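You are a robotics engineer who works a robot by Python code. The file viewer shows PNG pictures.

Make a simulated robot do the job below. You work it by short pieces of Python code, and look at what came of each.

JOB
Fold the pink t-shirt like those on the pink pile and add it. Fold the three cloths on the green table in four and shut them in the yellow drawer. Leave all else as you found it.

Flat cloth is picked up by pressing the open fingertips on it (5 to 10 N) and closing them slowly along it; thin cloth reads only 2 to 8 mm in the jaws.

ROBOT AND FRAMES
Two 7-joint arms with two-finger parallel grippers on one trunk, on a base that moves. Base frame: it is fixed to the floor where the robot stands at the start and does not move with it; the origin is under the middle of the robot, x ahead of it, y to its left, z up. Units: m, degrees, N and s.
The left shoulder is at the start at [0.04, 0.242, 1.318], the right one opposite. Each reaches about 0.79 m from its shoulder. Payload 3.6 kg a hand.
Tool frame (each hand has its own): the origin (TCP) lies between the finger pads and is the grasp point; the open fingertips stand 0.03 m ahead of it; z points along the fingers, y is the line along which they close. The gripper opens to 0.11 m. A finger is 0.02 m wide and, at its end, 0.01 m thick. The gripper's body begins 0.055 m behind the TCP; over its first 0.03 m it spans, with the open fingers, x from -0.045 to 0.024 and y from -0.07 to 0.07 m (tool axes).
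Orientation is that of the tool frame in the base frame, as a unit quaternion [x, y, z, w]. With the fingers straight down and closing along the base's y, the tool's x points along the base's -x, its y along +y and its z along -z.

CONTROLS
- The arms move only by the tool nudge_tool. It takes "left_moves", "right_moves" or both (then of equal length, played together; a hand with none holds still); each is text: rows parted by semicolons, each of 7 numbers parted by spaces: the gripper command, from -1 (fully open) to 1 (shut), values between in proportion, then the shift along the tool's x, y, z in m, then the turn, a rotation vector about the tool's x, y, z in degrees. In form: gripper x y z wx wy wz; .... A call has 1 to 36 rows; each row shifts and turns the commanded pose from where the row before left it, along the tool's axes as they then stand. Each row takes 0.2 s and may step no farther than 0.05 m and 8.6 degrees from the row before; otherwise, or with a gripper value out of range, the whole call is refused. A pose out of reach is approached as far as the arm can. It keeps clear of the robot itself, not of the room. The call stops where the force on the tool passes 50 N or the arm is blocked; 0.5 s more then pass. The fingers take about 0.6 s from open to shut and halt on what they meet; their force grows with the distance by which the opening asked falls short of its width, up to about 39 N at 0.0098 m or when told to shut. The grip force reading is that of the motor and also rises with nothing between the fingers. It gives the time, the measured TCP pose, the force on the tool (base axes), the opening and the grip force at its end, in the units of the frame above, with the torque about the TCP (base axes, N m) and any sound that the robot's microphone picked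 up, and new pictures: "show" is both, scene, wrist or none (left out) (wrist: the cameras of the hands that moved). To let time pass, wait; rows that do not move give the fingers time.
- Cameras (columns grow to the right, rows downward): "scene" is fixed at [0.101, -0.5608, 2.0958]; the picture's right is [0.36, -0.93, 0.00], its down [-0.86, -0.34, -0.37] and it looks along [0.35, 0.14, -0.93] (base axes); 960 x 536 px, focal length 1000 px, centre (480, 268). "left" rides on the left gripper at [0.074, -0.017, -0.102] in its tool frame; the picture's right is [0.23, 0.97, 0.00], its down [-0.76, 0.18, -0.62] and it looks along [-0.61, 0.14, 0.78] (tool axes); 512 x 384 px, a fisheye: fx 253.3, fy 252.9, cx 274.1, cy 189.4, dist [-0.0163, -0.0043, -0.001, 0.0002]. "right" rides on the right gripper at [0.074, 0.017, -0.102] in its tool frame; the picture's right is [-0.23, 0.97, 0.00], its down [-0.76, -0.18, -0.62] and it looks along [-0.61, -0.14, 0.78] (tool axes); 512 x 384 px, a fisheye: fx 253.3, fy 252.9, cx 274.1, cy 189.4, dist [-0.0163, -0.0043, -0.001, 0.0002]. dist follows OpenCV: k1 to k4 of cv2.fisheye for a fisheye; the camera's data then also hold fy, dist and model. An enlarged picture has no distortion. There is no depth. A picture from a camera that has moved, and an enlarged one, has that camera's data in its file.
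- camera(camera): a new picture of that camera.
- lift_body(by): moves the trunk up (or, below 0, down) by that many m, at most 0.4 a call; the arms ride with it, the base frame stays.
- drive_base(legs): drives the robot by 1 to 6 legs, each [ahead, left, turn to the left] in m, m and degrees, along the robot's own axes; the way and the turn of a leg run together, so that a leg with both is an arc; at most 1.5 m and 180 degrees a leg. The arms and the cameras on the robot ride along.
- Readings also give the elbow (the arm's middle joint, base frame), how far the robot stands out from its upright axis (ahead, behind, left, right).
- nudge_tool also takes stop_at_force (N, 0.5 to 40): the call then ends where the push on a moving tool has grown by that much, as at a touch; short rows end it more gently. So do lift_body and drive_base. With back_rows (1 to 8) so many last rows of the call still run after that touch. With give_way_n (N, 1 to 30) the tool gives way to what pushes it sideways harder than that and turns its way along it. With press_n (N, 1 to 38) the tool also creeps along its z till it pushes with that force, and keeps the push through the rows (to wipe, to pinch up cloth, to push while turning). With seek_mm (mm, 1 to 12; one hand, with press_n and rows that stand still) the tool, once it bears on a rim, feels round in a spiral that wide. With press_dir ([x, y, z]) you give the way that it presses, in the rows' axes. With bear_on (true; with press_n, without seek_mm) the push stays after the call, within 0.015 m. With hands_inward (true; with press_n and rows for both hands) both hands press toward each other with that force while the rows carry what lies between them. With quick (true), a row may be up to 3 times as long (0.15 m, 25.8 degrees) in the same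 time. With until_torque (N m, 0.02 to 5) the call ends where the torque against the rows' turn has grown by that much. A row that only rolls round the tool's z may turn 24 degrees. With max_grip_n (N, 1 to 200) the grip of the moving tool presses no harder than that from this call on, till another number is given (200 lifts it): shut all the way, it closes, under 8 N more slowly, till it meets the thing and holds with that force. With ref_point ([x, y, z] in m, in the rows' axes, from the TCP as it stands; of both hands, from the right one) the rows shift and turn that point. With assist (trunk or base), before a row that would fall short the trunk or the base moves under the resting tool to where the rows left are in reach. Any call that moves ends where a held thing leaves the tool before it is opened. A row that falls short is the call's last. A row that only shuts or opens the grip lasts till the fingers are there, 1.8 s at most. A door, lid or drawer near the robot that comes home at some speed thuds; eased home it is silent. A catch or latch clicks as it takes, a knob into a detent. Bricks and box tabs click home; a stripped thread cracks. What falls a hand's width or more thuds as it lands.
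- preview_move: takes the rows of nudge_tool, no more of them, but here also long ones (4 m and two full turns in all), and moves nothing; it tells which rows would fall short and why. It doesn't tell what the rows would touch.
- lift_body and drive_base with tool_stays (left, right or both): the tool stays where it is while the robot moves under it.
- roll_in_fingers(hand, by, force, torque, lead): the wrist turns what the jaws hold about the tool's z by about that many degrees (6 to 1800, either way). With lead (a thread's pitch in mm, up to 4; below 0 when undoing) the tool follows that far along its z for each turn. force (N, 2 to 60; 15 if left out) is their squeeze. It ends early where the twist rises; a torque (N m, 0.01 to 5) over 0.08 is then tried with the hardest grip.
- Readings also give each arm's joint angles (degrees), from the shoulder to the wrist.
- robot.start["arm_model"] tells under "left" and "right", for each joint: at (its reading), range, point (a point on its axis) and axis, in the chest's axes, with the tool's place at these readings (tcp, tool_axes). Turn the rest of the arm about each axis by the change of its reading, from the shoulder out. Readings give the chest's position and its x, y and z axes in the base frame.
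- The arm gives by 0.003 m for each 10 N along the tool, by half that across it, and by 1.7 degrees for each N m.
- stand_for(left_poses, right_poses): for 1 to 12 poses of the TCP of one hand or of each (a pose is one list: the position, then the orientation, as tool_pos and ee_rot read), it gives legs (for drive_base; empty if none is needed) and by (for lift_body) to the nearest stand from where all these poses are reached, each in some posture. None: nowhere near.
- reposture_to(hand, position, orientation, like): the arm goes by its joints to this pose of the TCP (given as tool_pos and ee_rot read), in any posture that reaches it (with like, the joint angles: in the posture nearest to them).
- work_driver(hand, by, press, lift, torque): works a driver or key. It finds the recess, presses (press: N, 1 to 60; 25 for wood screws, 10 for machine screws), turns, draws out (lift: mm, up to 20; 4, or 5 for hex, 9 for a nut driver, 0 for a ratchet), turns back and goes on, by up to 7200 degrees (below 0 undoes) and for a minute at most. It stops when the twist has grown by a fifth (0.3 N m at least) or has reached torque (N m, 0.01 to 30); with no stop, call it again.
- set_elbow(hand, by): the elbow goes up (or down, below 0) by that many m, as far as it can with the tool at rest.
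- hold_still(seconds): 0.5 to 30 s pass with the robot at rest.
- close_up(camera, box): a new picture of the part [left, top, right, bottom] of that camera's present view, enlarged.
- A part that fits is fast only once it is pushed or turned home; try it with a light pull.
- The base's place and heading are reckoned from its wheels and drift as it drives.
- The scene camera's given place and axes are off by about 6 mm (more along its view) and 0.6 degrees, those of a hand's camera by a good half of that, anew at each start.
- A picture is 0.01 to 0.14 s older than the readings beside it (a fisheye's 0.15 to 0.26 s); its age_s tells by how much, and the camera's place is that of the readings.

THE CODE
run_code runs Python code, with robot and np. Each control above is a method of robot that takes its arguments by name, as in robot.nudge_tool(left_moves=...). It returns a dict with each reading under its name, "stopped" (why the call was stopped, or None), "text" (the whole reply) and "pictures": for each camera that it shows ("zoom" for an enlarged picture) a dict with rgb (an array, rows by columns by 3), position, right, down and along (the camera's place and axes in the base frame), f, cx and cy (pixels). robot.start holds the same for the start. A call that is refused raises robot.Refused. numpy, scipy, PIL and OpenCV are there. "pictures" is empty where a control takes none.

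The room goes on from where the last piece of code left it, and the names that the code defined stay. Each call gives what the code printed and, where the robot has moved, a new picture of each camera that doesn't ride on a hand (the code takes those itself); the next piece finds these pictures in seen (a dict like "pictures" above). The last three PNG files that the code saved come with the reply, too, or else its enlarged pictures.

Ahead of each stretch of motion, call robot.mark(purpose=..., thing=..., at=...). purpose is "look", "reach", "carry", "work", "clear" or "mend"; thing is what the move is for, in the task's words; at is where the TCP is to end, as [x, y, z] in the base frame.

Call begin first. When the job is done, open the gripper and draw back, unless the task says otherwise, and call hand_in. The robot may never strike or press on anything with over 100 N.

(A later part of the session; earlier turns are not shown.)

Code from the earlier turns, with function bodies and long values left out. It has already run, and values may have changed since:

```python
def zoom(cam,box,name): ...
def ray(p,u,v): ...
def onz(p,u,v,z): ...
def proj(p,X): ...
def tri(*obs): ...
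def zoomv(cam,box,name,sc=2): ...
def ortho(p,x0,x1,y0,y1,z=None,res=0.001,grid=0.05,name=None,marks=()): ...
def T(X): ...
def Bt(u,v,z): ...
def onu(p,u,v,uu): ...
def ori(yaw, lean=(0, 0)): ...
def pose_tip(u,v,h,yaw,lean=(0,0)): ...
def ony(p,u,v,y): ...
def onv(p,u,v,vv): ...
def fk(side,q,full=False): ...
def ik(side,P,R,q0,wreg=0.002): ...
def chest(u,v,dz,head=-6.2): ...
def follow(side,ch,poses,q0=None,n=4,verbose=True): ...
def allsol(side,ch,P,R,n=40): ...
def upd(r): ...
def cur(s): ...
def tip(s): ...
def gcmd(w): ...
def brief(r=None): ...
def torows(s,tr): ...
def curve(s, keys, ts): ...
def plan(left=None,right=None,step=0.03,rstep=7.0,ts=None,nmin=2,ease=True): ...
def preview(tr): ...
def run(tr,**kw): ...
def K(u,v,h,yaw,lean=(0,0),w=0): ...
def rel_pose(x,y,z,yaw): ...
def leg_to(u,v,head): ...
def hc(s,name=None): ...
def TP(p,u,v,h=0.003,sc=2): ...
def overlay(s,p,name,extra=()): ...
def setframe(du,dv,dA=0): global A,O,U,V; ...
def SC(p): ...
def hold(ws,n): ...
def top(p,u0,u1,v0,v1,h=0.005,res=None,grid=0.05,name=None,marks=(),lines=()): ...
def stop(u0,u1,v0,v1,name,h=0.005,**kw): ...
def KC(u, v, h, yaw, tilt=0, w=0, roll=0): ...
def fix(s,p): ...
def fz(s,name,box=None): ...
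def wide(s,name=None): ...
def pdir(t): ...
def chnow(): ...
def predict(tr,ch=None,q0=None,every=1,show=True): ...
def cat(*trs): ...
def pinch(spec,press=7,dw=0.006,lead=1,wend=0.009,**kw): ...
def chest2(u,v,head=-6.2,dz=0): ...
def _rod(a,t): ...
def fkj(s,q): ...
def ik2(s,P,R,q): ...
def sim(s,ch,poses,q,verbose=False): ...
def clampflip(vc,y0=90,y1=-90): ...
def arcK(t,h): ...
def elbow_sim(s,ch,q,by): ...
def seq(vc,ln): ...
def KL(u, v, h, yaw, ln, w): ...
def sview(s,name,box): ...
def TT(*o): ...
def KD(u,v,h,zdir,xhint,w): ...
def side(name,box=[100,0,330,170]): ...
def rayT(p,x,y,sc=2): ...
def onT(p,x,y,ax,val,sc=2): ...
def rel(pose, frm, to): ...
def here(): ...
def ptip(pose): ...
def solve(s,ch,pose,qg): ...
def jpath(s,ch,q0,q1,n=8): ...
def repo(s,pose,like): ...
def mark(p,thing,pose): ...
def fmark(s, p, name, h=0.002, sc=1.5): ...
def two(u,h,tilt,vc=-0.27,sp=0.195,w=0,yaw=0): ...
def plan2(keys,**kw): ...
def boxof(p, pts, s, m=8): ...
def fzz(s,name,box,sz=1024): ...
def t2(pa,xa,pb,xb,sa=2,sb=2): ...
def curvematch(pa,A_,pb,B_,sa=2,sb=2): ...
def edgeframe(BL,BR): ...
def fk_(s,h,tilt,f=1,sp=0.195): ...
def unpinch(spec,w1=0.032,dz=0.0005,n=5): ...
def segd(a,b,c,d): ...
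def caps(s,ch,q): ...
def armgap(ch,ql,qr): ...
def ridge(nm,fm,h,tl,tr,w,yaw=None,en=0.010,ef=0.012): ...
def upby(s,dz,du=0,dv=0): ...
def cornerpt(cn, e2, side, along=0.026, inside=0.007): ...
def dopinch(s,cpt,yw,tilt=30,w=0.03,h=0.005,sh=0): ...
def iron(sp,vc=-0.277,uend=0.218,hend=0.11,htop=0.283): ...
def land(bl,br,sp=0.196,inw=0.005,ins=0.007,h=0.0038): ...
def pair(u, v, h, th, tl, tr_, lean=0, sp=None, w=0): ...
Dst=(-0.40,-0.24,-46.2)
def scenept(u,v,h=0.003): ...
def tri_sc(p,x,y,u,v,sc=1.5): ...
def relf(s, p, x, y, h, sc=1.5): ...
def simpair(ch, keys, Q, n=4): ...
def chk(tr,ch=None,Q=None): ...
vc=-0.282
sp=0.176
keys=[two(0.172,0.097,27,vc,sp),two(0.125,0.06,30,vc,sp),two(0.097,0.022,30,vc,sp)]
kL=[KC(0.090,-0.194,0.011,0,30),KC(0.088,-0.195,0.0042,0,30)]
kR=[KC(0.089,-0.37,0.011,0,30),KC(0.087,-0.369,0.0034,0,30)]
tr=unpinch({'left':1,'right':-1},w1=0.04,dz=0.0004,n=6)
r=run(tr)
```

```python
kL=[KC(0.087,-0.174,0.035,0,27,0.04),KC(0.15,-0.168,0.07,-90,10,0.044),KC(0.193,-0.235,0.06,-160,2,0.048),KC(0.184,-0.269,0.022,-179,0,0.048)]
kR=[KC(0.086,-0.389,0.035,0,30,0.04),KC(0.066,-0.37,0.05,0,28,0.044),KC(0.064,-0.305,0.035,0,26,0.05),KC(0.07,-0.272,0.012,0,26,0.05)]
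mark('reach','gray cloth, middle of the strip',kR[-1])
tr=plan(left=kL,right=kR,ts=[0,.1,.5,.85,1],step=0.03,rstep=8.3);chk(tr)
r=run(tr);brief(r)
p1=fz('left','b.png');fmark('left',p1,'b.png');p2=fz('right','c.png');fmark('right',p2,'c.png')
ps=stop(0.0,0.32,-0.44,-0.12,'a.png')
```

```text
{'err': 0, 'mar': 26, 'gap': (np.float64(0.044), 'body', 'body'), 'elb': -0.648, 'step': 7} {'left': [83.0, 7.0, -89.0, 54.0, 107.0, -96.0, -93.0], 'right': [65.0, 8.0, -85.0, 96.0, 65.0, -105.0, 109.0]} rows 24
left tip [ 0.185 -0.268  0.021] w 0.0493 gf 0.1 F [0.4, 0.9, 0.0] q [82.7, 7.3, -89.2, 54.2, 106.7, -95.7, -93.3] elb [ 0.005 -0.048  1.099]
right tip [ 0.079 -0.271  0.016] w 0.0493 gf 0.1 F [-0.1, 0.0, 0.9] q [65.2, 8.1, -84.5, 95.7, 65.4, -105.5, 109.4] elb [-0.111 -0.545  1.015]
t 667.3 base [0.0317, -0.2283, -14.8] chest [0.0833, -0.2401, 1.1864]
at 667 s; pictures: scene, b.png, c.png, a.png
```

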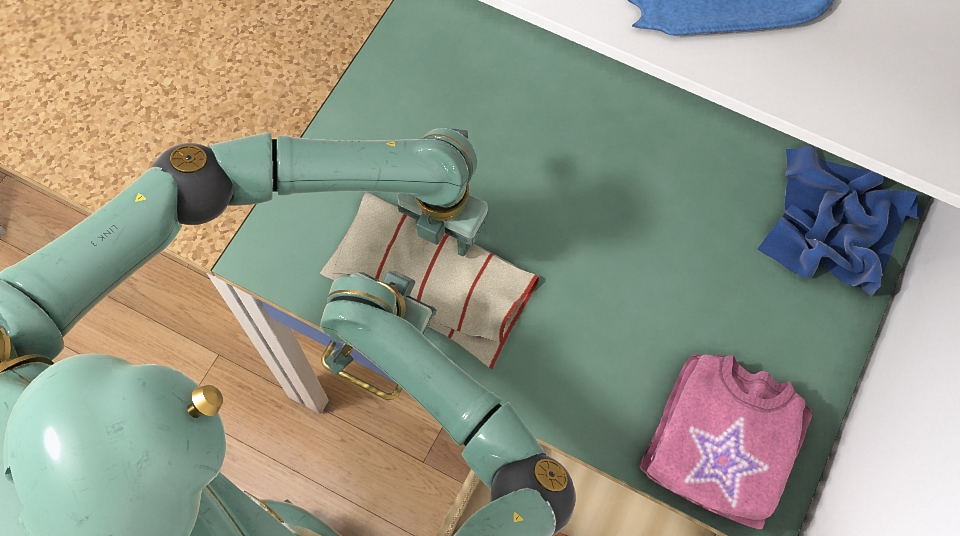

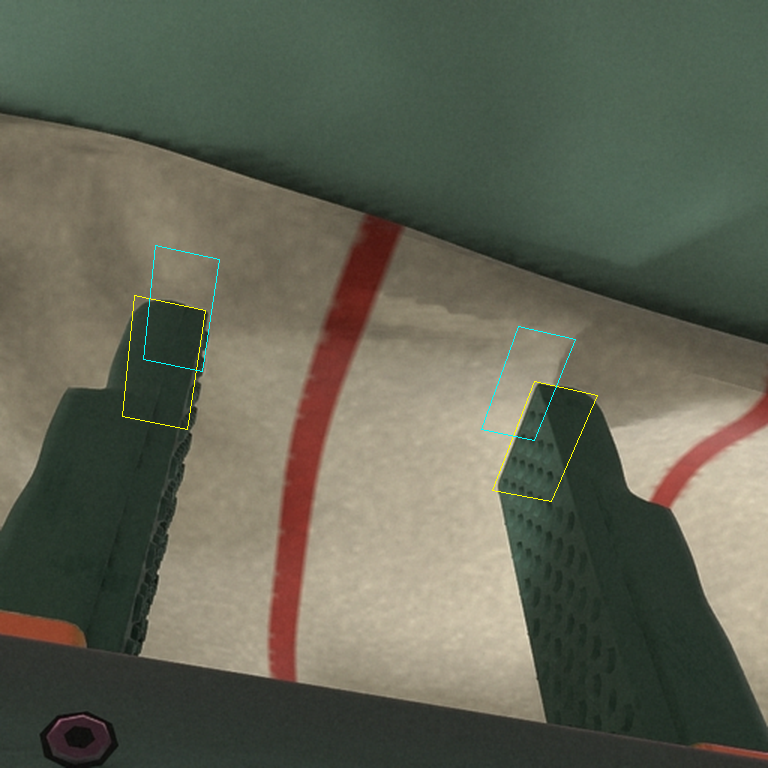

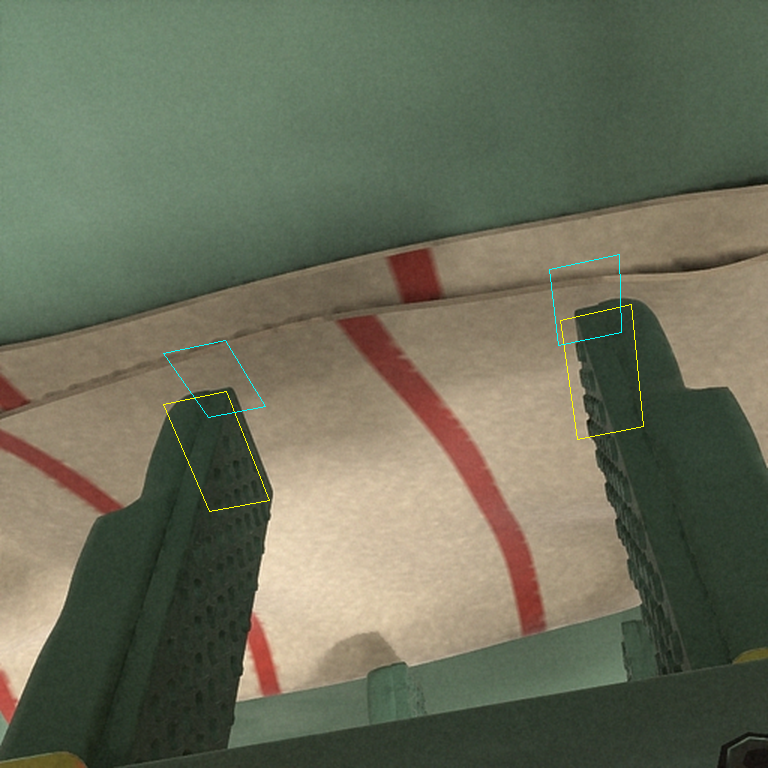

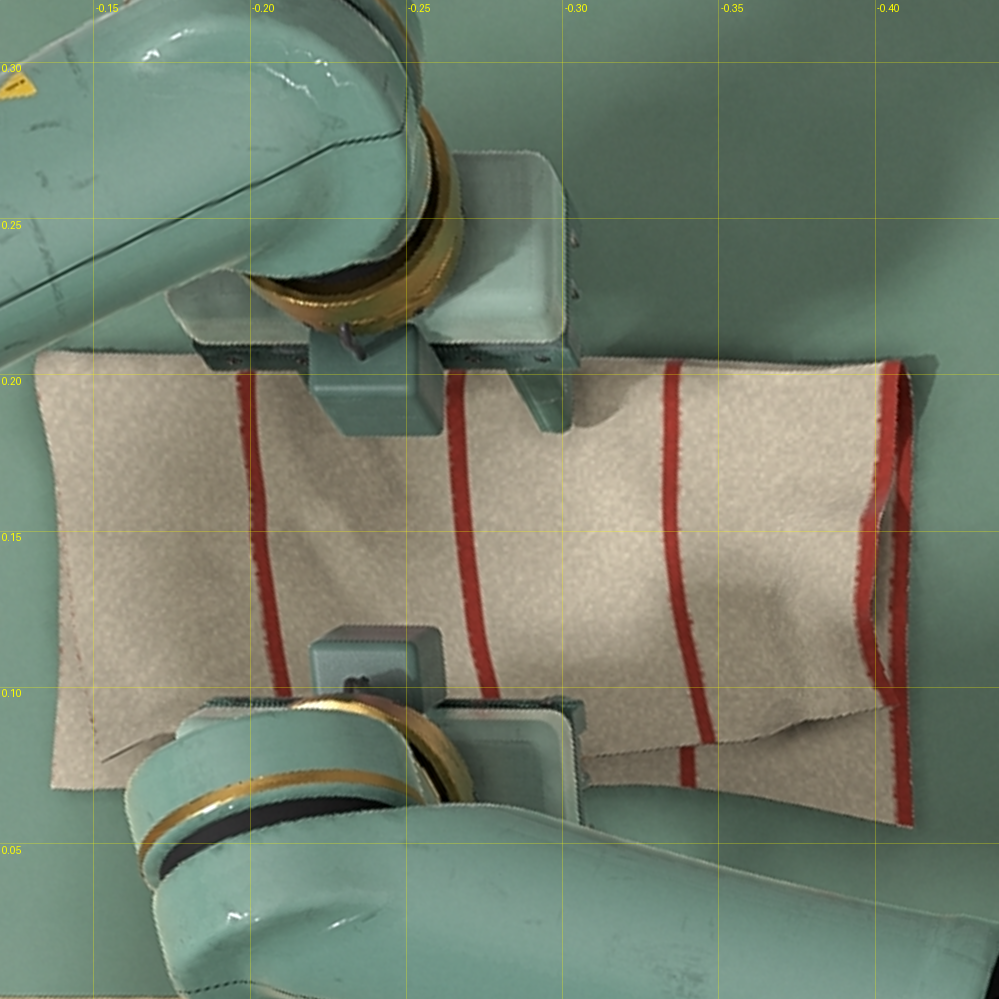

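```python
for n_,x,y,h in(('bot R',160,308,0.0015),('bot R',215,292,0.0015),('top R',190,349,0.003),('bot L',580,214,0.0015),('top L',585,281,0.003),('stripe bot',410,250,0.0015)):
    print(n_,relf('right',p2,x,y,h))
for n_,x,y,h in(('fold',195,160,0.006),('fold',560,282,0.006),('stripe',383,222,0.006)):
    print(n_,relf('left',p1,x,y,h))
```

```text
bot R [ -9.2 -31.2]
bot R [ -9.8 -22.5]
top R [ -1. -30.]
bot L [-9.  29.6]
top L [ 2.9 29.5]
stripe bot [-9.5  6. ]
fold [-15.4 -30. ]
fold [-10.2  27.4]
stripe [-12.9  -1.6]
at 667 s; pictures: none, as the robot has not moved
```

```python
mark('work','gray cloth, pinch the middle for the second fold',KC(0.066,-0.269,0.001,0,28,0))
r=run(plan(left=[KC(0.182,-0.269,0.004,-180,0,0.049)],right=[KC(0.0662,-0.2695,0.002,-0.7,28,0.0495)],nmin=3,ease=False))
tr=hold({'left':0.049,'right':0.0495},1)
tr['left']+=[upby('left',0,du=0.0025*k) for k in(1,2,3)];tr['right']*=4
r=run(tr,press_n=2.5,press_dir=pdir(12));brief(r)
p1=fz('left','b.png');fmark('left',p1,'b.png');p2=fz('right','c.png');fmark('right',p2,'c.png')
```

```text
left tip [ 0.189 -0.27   0.004] w 0.049 gf 0.0 F [-0.9, 0.9, 1.3] q [80.8, 4.8, -88.4, 48.4, 105.2, -94.1, -98.2] elb [ 0.001 -0.061  1.09 ]
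right tip [ 0.076 -0.27   0.006] w 0.0493 gf 0.1 F [0.7, 0.0, 2.3] q [63.7, 8.4, -86.0, 96.3, 60.5, -103.8, 110.6] elb [-0.116 -0.545  1.007]
t 669.8 base [0.0316, -0.2283, -14.8] chest [0.0829, -0.2403, 1.1864]
at 670 s; pictures: scene, b.png, c.png
```

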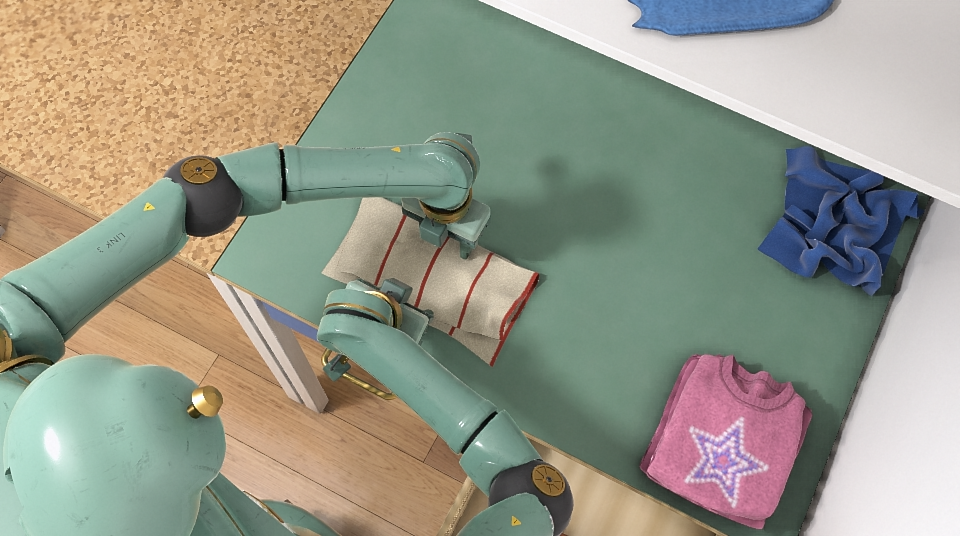

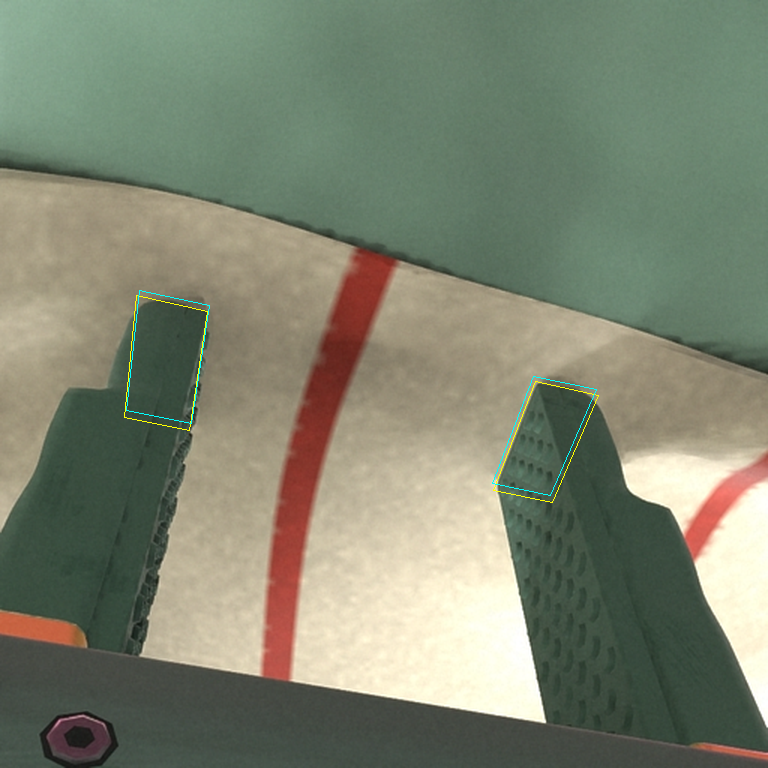

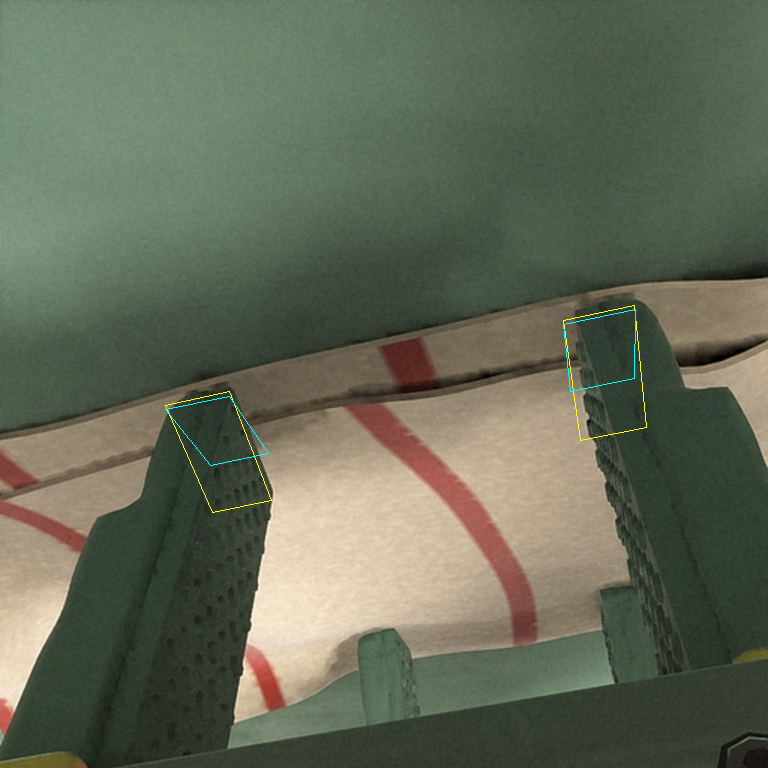

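```python
for n_,x,y,h in(('bot R',195,385,0.0015),('top R',250,425,0.003),('bot L',600,289,0.0015),('top L',560,368,0.003)):
    print(n_,relf('right',p2,x,y,h))
kl=(*cur('left'),0.049)
r=run(plan(left=[kl,kl,kl],right=[KC(0.0668,-0.2695,0.006,-0.7,28,0.0495),KC(0.0688,-0.2695,0.005,-0.7,28,0.0495),KC(0.0688,-0.2695,0.0018,-0.7,28,0.0495)],nmin=3,ease=False))
r=run(hold({'left':0.049,'right':0.0495},2),press_n=8,press_dir=pdir(12));brief(r)
p2=fz('right','a.png');fmark('right',p2,'a.png')
r=pinch({'left':0,'right':0},press=8,lead=0,press_dir=pdir(12));brief(r)
p1=fz('left','b.png');p2=fz('right','c.png')
```

```text
bot R [ -3.7 -28.5]
top R [  6.9 -24.1]
bot L [-5.6 29.9]
top L [ 8.9 23.4]
left tip [ 0.189 -0.27   0.004] w 0.049 gf 0.1 F [-1.5, 2.1, 8.3] q [80.7, 4.6, -88.4, 47.9, 104.9, -93.9, -98.5] elb [ 0.001 -0.062  1.089]
right tip [ 0.078 -0.27   0.006] w 0.049 gf 0.1 F [0.1, -1.0, 5.4] q [63.7, 7.9, -85.7, 95.3, 60.8, -103.9, 110.6] elb [-0.116 -0.542  1.007]
t 671.3 base [0.0316, -0.2283, -14.8] chest [0.0819, -0.2403, 1.1867]
left tip [ 0.19  -0.271  0.006] w 0.0042 gf 14.6 F [0.6, 0.0, 6.6] q [80.9, 4.7, -88.2, 48.6, 104.5, -94.2, -97.8] elb [ 0.    -0.061  1.09 ]
right tip [ 0.078 -0.269  0.006] w 0.0067 gf 5.2 F [-0.4, -0.5, 8.6] q [63.5, 7.7, -85.7, 95.2, 60.3, -104.0, 110.6] elb [-0.116 -0.542  1.006]
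t 679.9 base [0.0317, -0.2283, -14.8] chest [0.082, -0.2404, 1.1865]
at 680 s; pictures: scene, a.png, b.png, c.png
```

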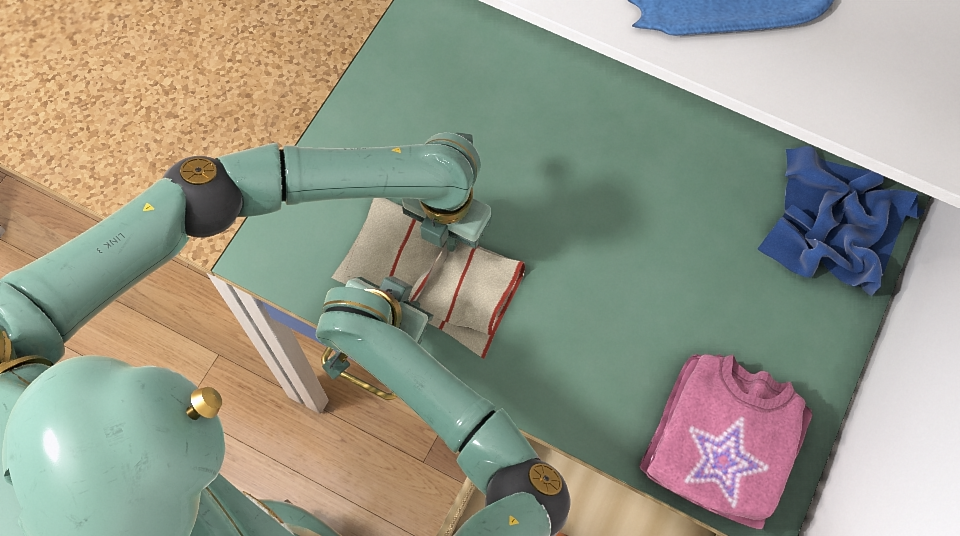

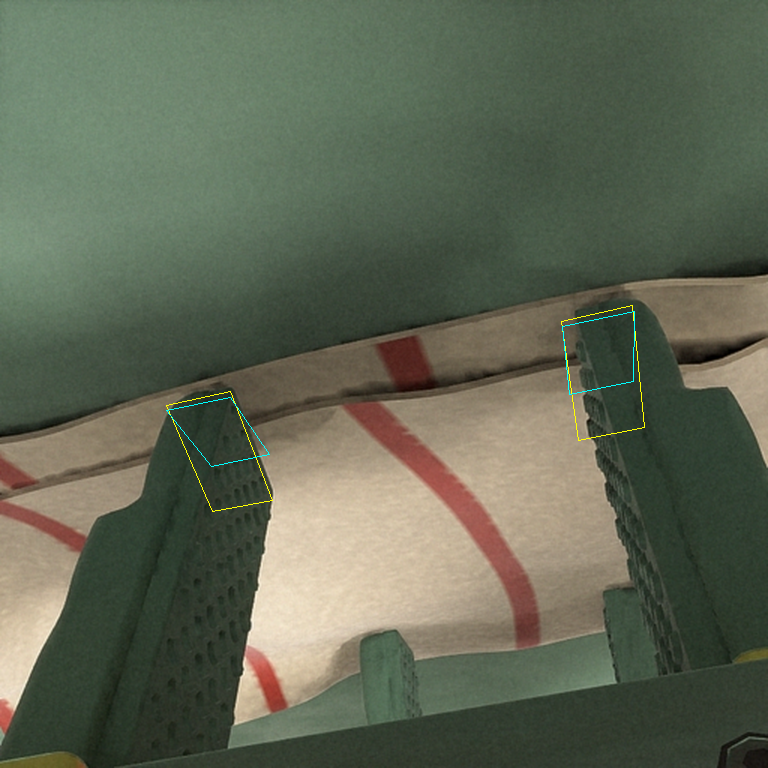

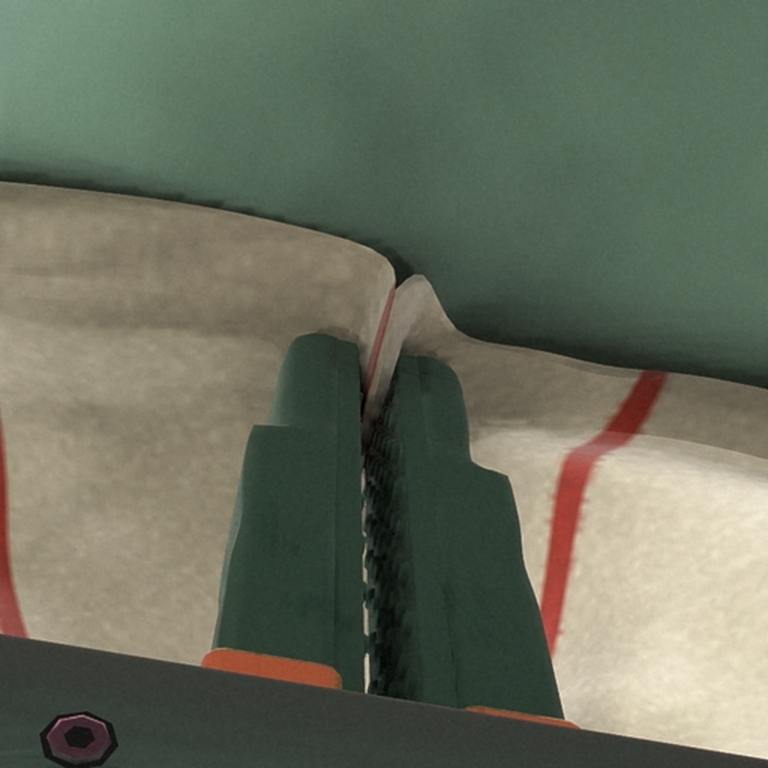

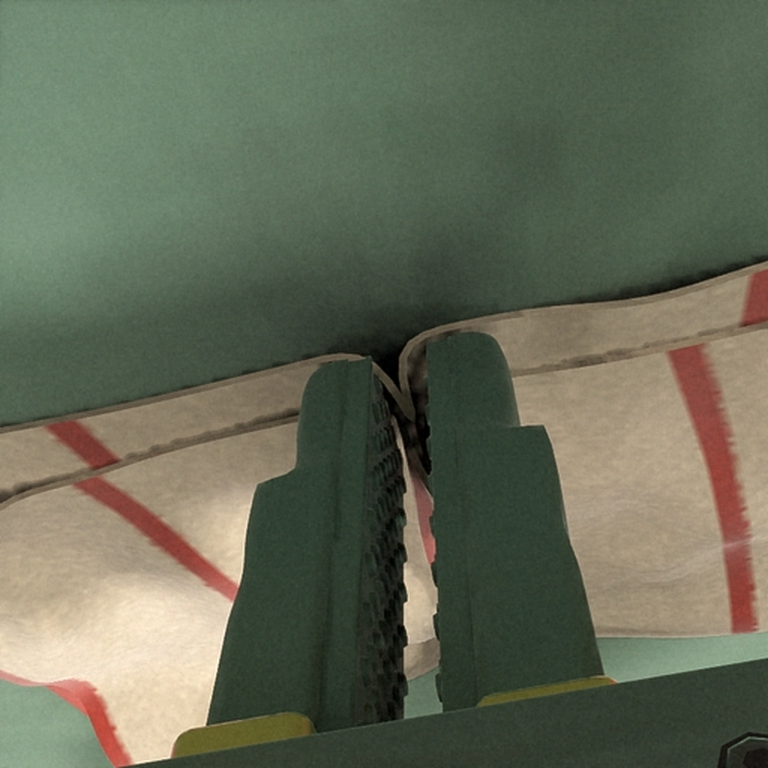

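```python
r=run(hold({'left':0,'right':0},3),press_n=3,press_dir=pdir(12));brief(r)
p1=fz('left','b.png');p2=fz('right','c.png')
```

```text
left tip [ 0.189 -0.27   0.006] w 0.0039 gf 14.4 F [0.8, 0.4, 2.8] q [81.0, 5.0, -88.3, 49.2, 104.6, -94.4, -97.3] elb [ 0.002 -0.06   1.09 ]
right tip [ 0.078 -0.27   0.006] w 0.0034 gf 39.1 F [0.1, -0.3, 4.4] q [63.6, 8.0, -85.4, 95.5, 61.0, -104.1, 110.4] elb [-0.116 -0.543  1.006]
t 680.8 base [0.0317, -0.2283, -14.8] chest [0.083, -0.2406, 1.1865]
at 681 s; pictures: scene, b.png, c.png
```

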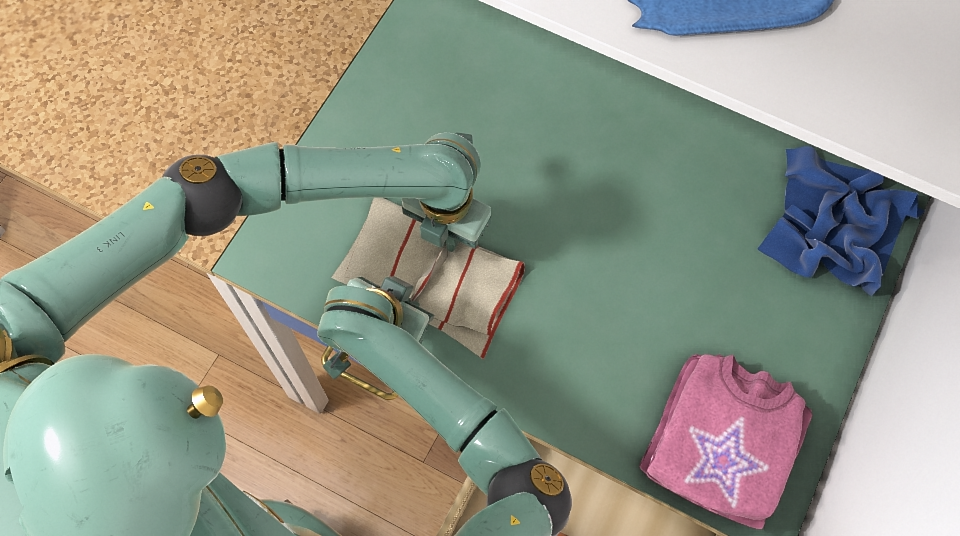

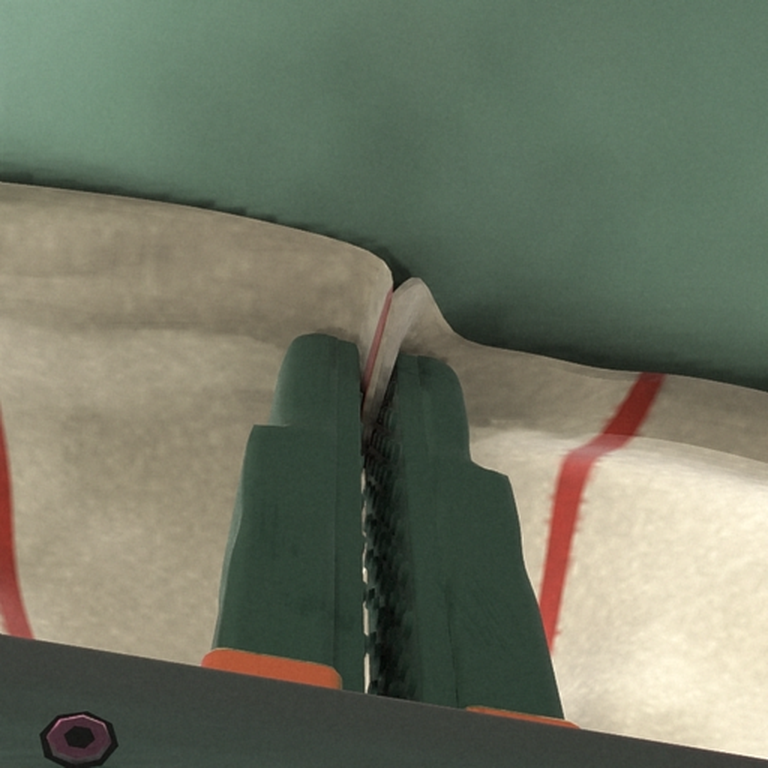

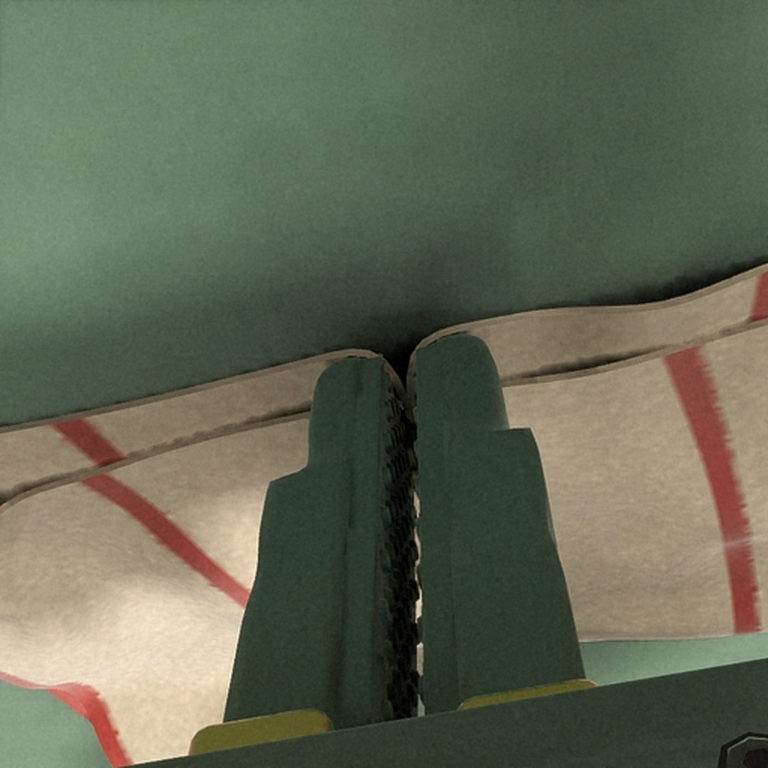

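```python
SP=0.109
k=[pair(0.134,-0.27,0.05,0,0,27),pair(0.134,-0.271,0.115,2,0,25),pair(0.132,-0.28,0.16,12,0,23)]
mark('work','gray cloth, second fold',k[-1][1])
r=run(plan2(k,step=0.016));brief(r)
p1=fz('left','b.png');p3=fzz('right','c.png',[160,20,350,210])
```

```text
left tip [ 0.185 -0.268  0.158] w 0.0039 gf 14.6 F [0.4, 0.8, -0.5] q [96.6, 10.5, -87.6, 61.9, 123.9, -111.1, -71.7] elb [ 0.018 -0.032  1.176]
right tip [ 0.079 -0.29   0.159] w 0.0034 gf 38.6 F [-0.2, 0.3, 0.5] q [77.9, 12.6, -72.3, 106.4, 93.6, -120.9, 103.8] elb [-0.084 -0.575  1.084]
t 684.0 base [0.0317, -0.2283, -14.8] chest [0.0829, -0.2403, 1.1874]
at 685 s; pictures: scene, b.png, c.png
```

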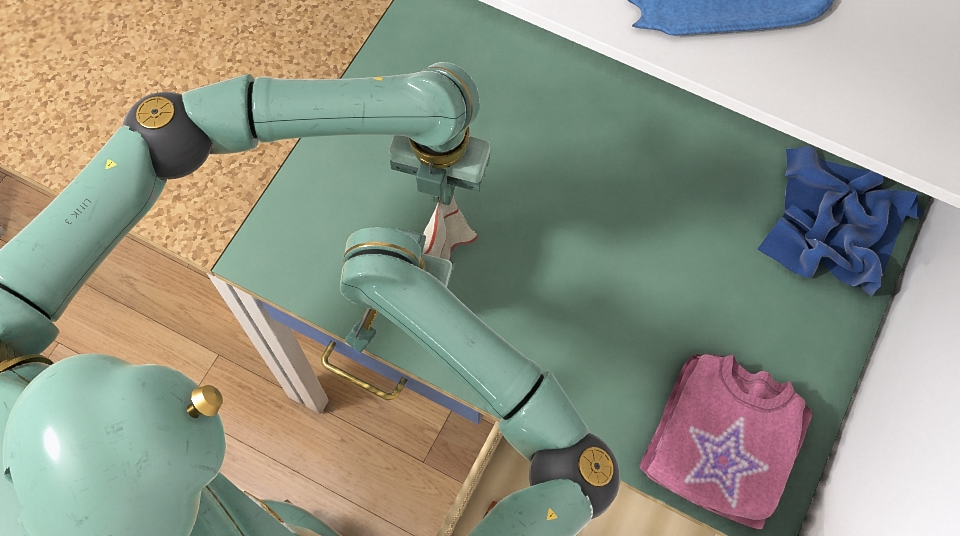

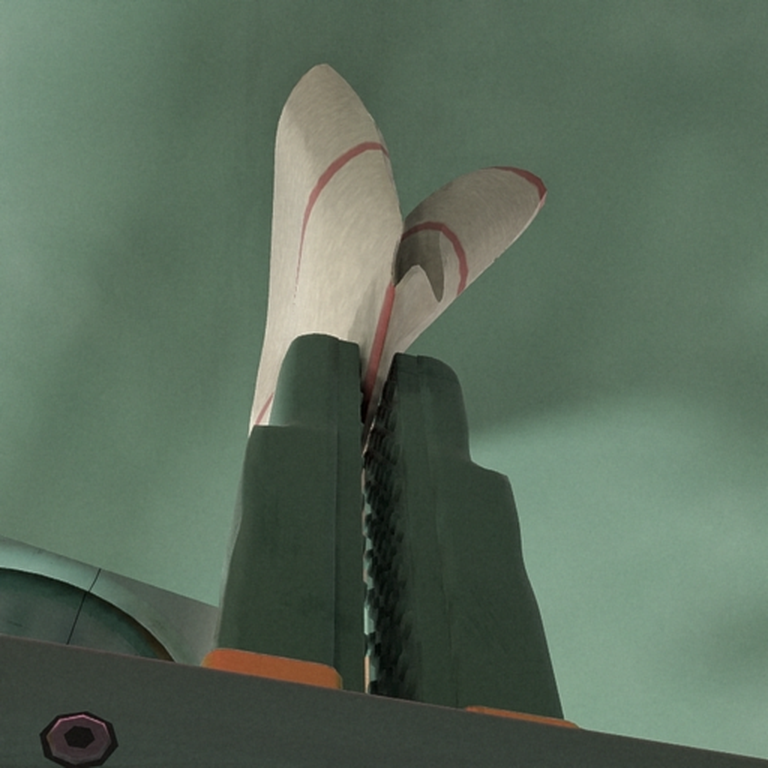

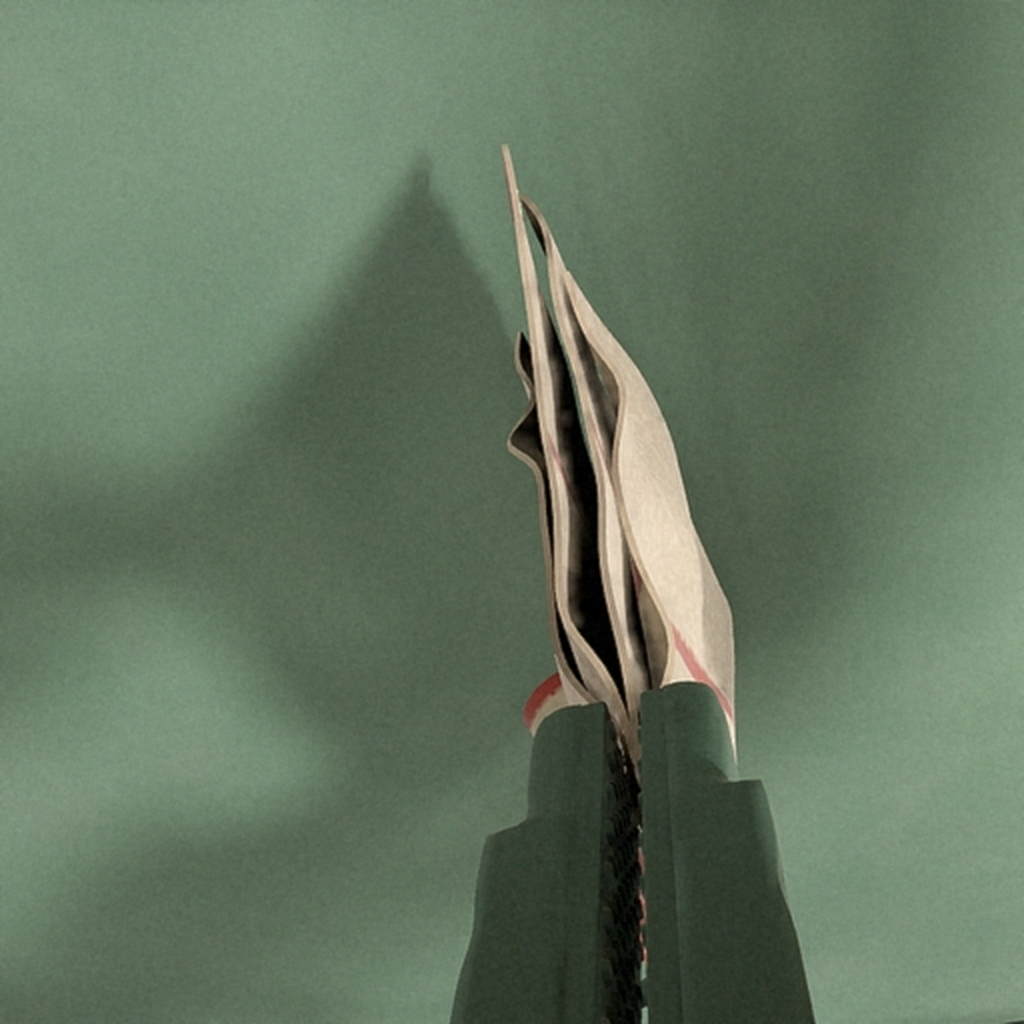

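```python
carry=[pair(0.122,-0.297,0.165,35,0,21),pair(0.085,-0.333,0.165,80,0,19),pair(0.05,-0.365,0.165,121,0,18)]
tr=plan2(carry,ts=[0,.22,.63,1],step=0.02,rstep=6.5);Q=chk(tr)
v=-0.568
lay=[pair(-0.052,v,0.075,90,0,18,4),pair(-0.048,v,0.022,90,0,18,7),pair(-0.064,v,0.0,90,0,18,8),pair(-0.095,v,-0.021,90,0,18,9),pair(-0.14,v,-0.057,90,0,18,9),pair(-0.197,v,-0.102,90,0,18,8)]
print(simpair(chest2(*Dst),lay,Q))
mark('carry','gray cloth, to the yellow drawer',lay[-1][1])
r=run(tr);brief(r)
r=upd(robot.drive_base(legs=[[0.003,0.003,-30.5]]));brief(r);print(here())
p1=wide('left','b.png');p2=wide('right','c.png')
```

```text
{'err': 0, 'mar': 26, 'gap': (np.float64(0.058), 'wrist', 'wrist'), 'elb': -0.646, 'step': 9} {'left': [117.0, 8.0, -110.0, 97.0, 131.0, -84.0, 57.0], 'right': [74.0, 22.0, -54.0, 85.0, 135.0, -138.0, -21.0]} rows 18
({'left': array([  83.12322867,  -17.34819997, -130.17765723,   80.77524918,   93.38067422,  -70.84645491,   79.40333191]), 'right': array([  22.829551  ,   26.80293069,  -32.21771929,   94.5878787 ,   83.21580123, -106.6858129 ,  -66.49253754])}, {'err': 0.0, 'mar': 6.0, 'gap': 0.058, 'elb': -0.714})
left tip [ 0.022 -0.318  0.164] w 0.0039 gf 13.6 F [1.5, -1.5, -0.6] q [117.1, 7.9, -110.5, 97.7, 130.6, -83.7, 57.7] elb [ 0.004 -0.042  1.273]
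right tip [ 0.078 -0.412  0.164] w 0.0034 gf 38.9 F [-0.9, 2.2, -0.1] q [74.8, 22.9, -54.5, 85.3, 135.0, -137.2, -21.2] elb [-0.109 -0.631  1.079]
t 688.8 base [0.0317, -0.2283, -14.8] chest [0.0834, -0.2405, 1.1859]
left tip [-0.074 -0.524  0.164] w 0.0039 gf 13.7 F [0.6, -1.0, -0.7] q [117.1, 7.9, -110.5, 97.7, 130.7, -83.7, 57.6] elb [ 0.052 -0.277  1.273]
right tip [-0.074 -0.632  0.164] w 0.0034 gf 38.3 F [0.3, 1.3, 0.0] q [75.0, 22.9, -54.7, 85.4, 134.9, -137.3, -21.1] elb [-0.347 -0.725  1.08 ]
t 690.8 base [0.0348, -0.2237, -46.0] chest [0.0735, -0.2646, 1.186]
(np.float64(-0.4002274050509234), np.float64(-0.235941282571588), -46.0)
at 692 s; pictures: scene, b.png, c.png
```

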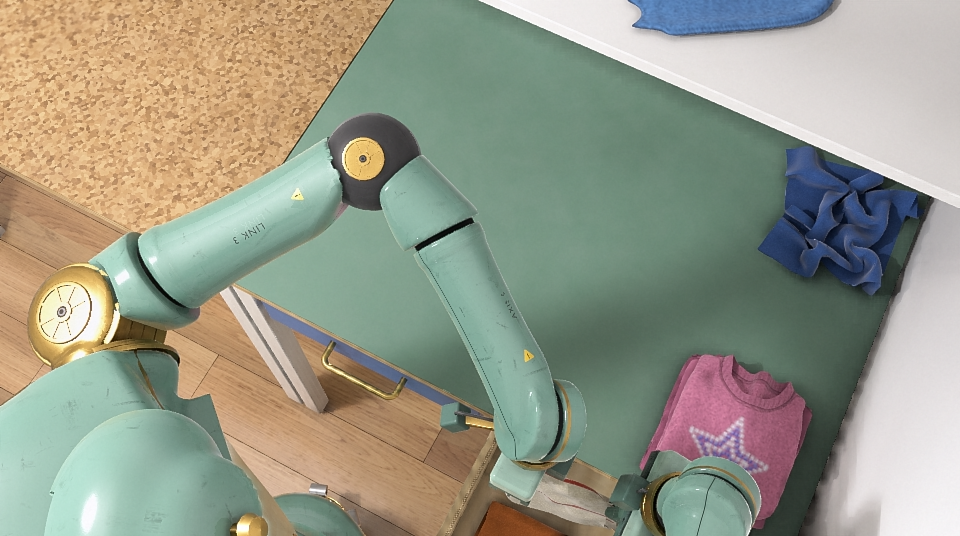

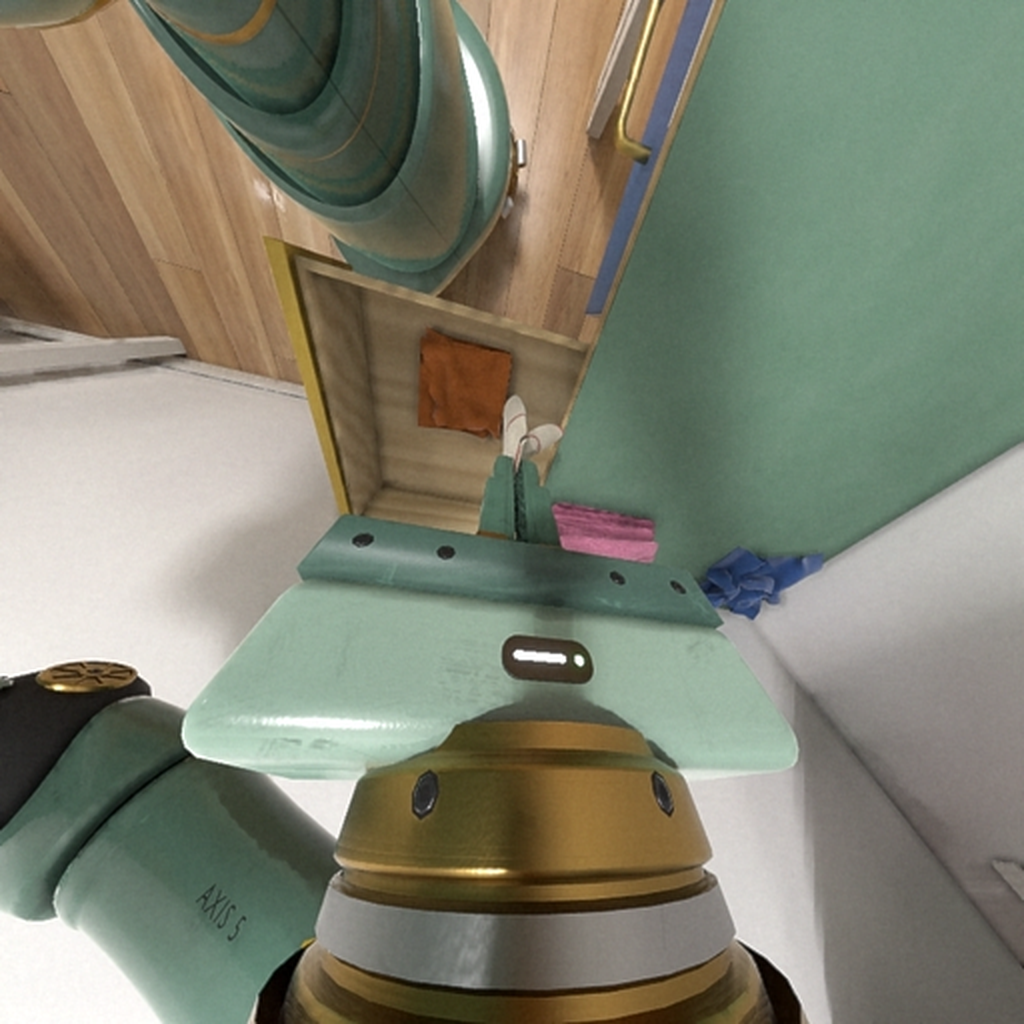

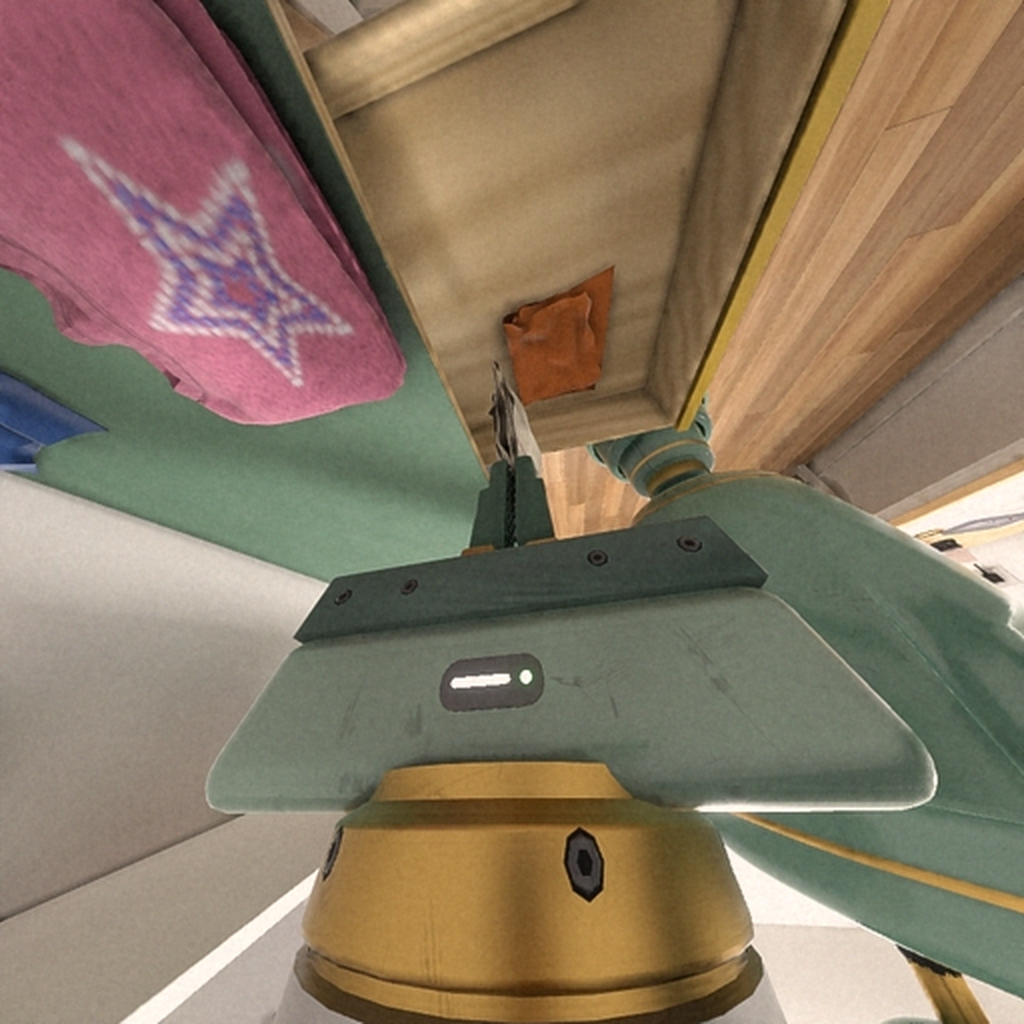

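```python
print('edge',[onT(p2,x,y,2,0) for x,y in((258,0),(430,365))],[onT(p1,x,y,2,0) for x,y in((727,0),(595,360))])
print('orange',t2(p1,(419,426),p2,(613,266)),t2(p1,(511,352),p2,(526,405)))
SP=0.107;v=-0.566
lay=[pair(-0.052,v,0.075,90,0,18,4),pair(-0.048,v,0.024,90,0,18,7),pair(-0.064,v,0.002,90,0,18,8),pair(-0.095,v,-0.019,90,0,18,9),pair(-0.14,v,-0.055,90,0,18,9),pair(-0.197,v,-0.10,90,0,18,8)]
tr=plan2(lay,ts=[0,.25,.4,.49,.6,.78,1],step=0.017,rstep=5);chk(tr)
mark('carry','gray cloth, lay it in the drawer',lay[-1][1])
r=run(tr);brief(r)
z2=fzz('right','c.png',[130,60,340,250]);z1=fzz('left','b.png',[200,90,410,280])
ps=stop(-0.2,0.02,-0.68,-0.44,'a.png',h=-0.115,grid=0.02)
```

```text
edge [array([-0.   , -0.803,  0.   ]), array([ 0.   , -0.639,  0.   ])] [array([-0.002, -0.279,  0.   ]), array([ 0.002, -0.464,  0.   ])]
orange ([np.float64(-0.221), np.float64(-0.637), np.float64(-0.136)], [0.0008, 0.0008]) ([np.float64(-0.086), np.float64(-0.488), np.float64(-0.126)], [0.0021, 0.0021])
{'err': 0, 'mar': 5, 'gap': (np.float64(0.056), 'wrist', 'wrist'), 'elb': -0.721, 'step': 4} {'left': [84.0, -18.0, -130.0, 82.0, 94.0, -71.0, 80.0], 'right': [24.0, 29.0, -34.0, 97.0, 85.0, -105.0, -65.0]} rows 21
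left tip [-0.197 -0.512 -0.1  ] w 0.0039 gf 13.9 F [0.8, -0.4, -0.2] q [74.5, -11.6, -118.4, 81.7, 87.6, -85.7, 80.7] elb [-0.038 -0.337  1.049]
right tip [-0.198 -0.619 -0.099] w 0.0031 gf 38.8 F [0.4, 0.9, 0.2] q [23.7, 29.9, -34.9, 97.2, 84.4, -104.4, -64.7] elb [-0.514 -0.641  0.921]
t 696.4 base [0.0347, -0.2237, -46.0] chest [0.0726, -0.2643, 1.186]
at 696 s; pictures: scene, c.png, b.png, a.png
```

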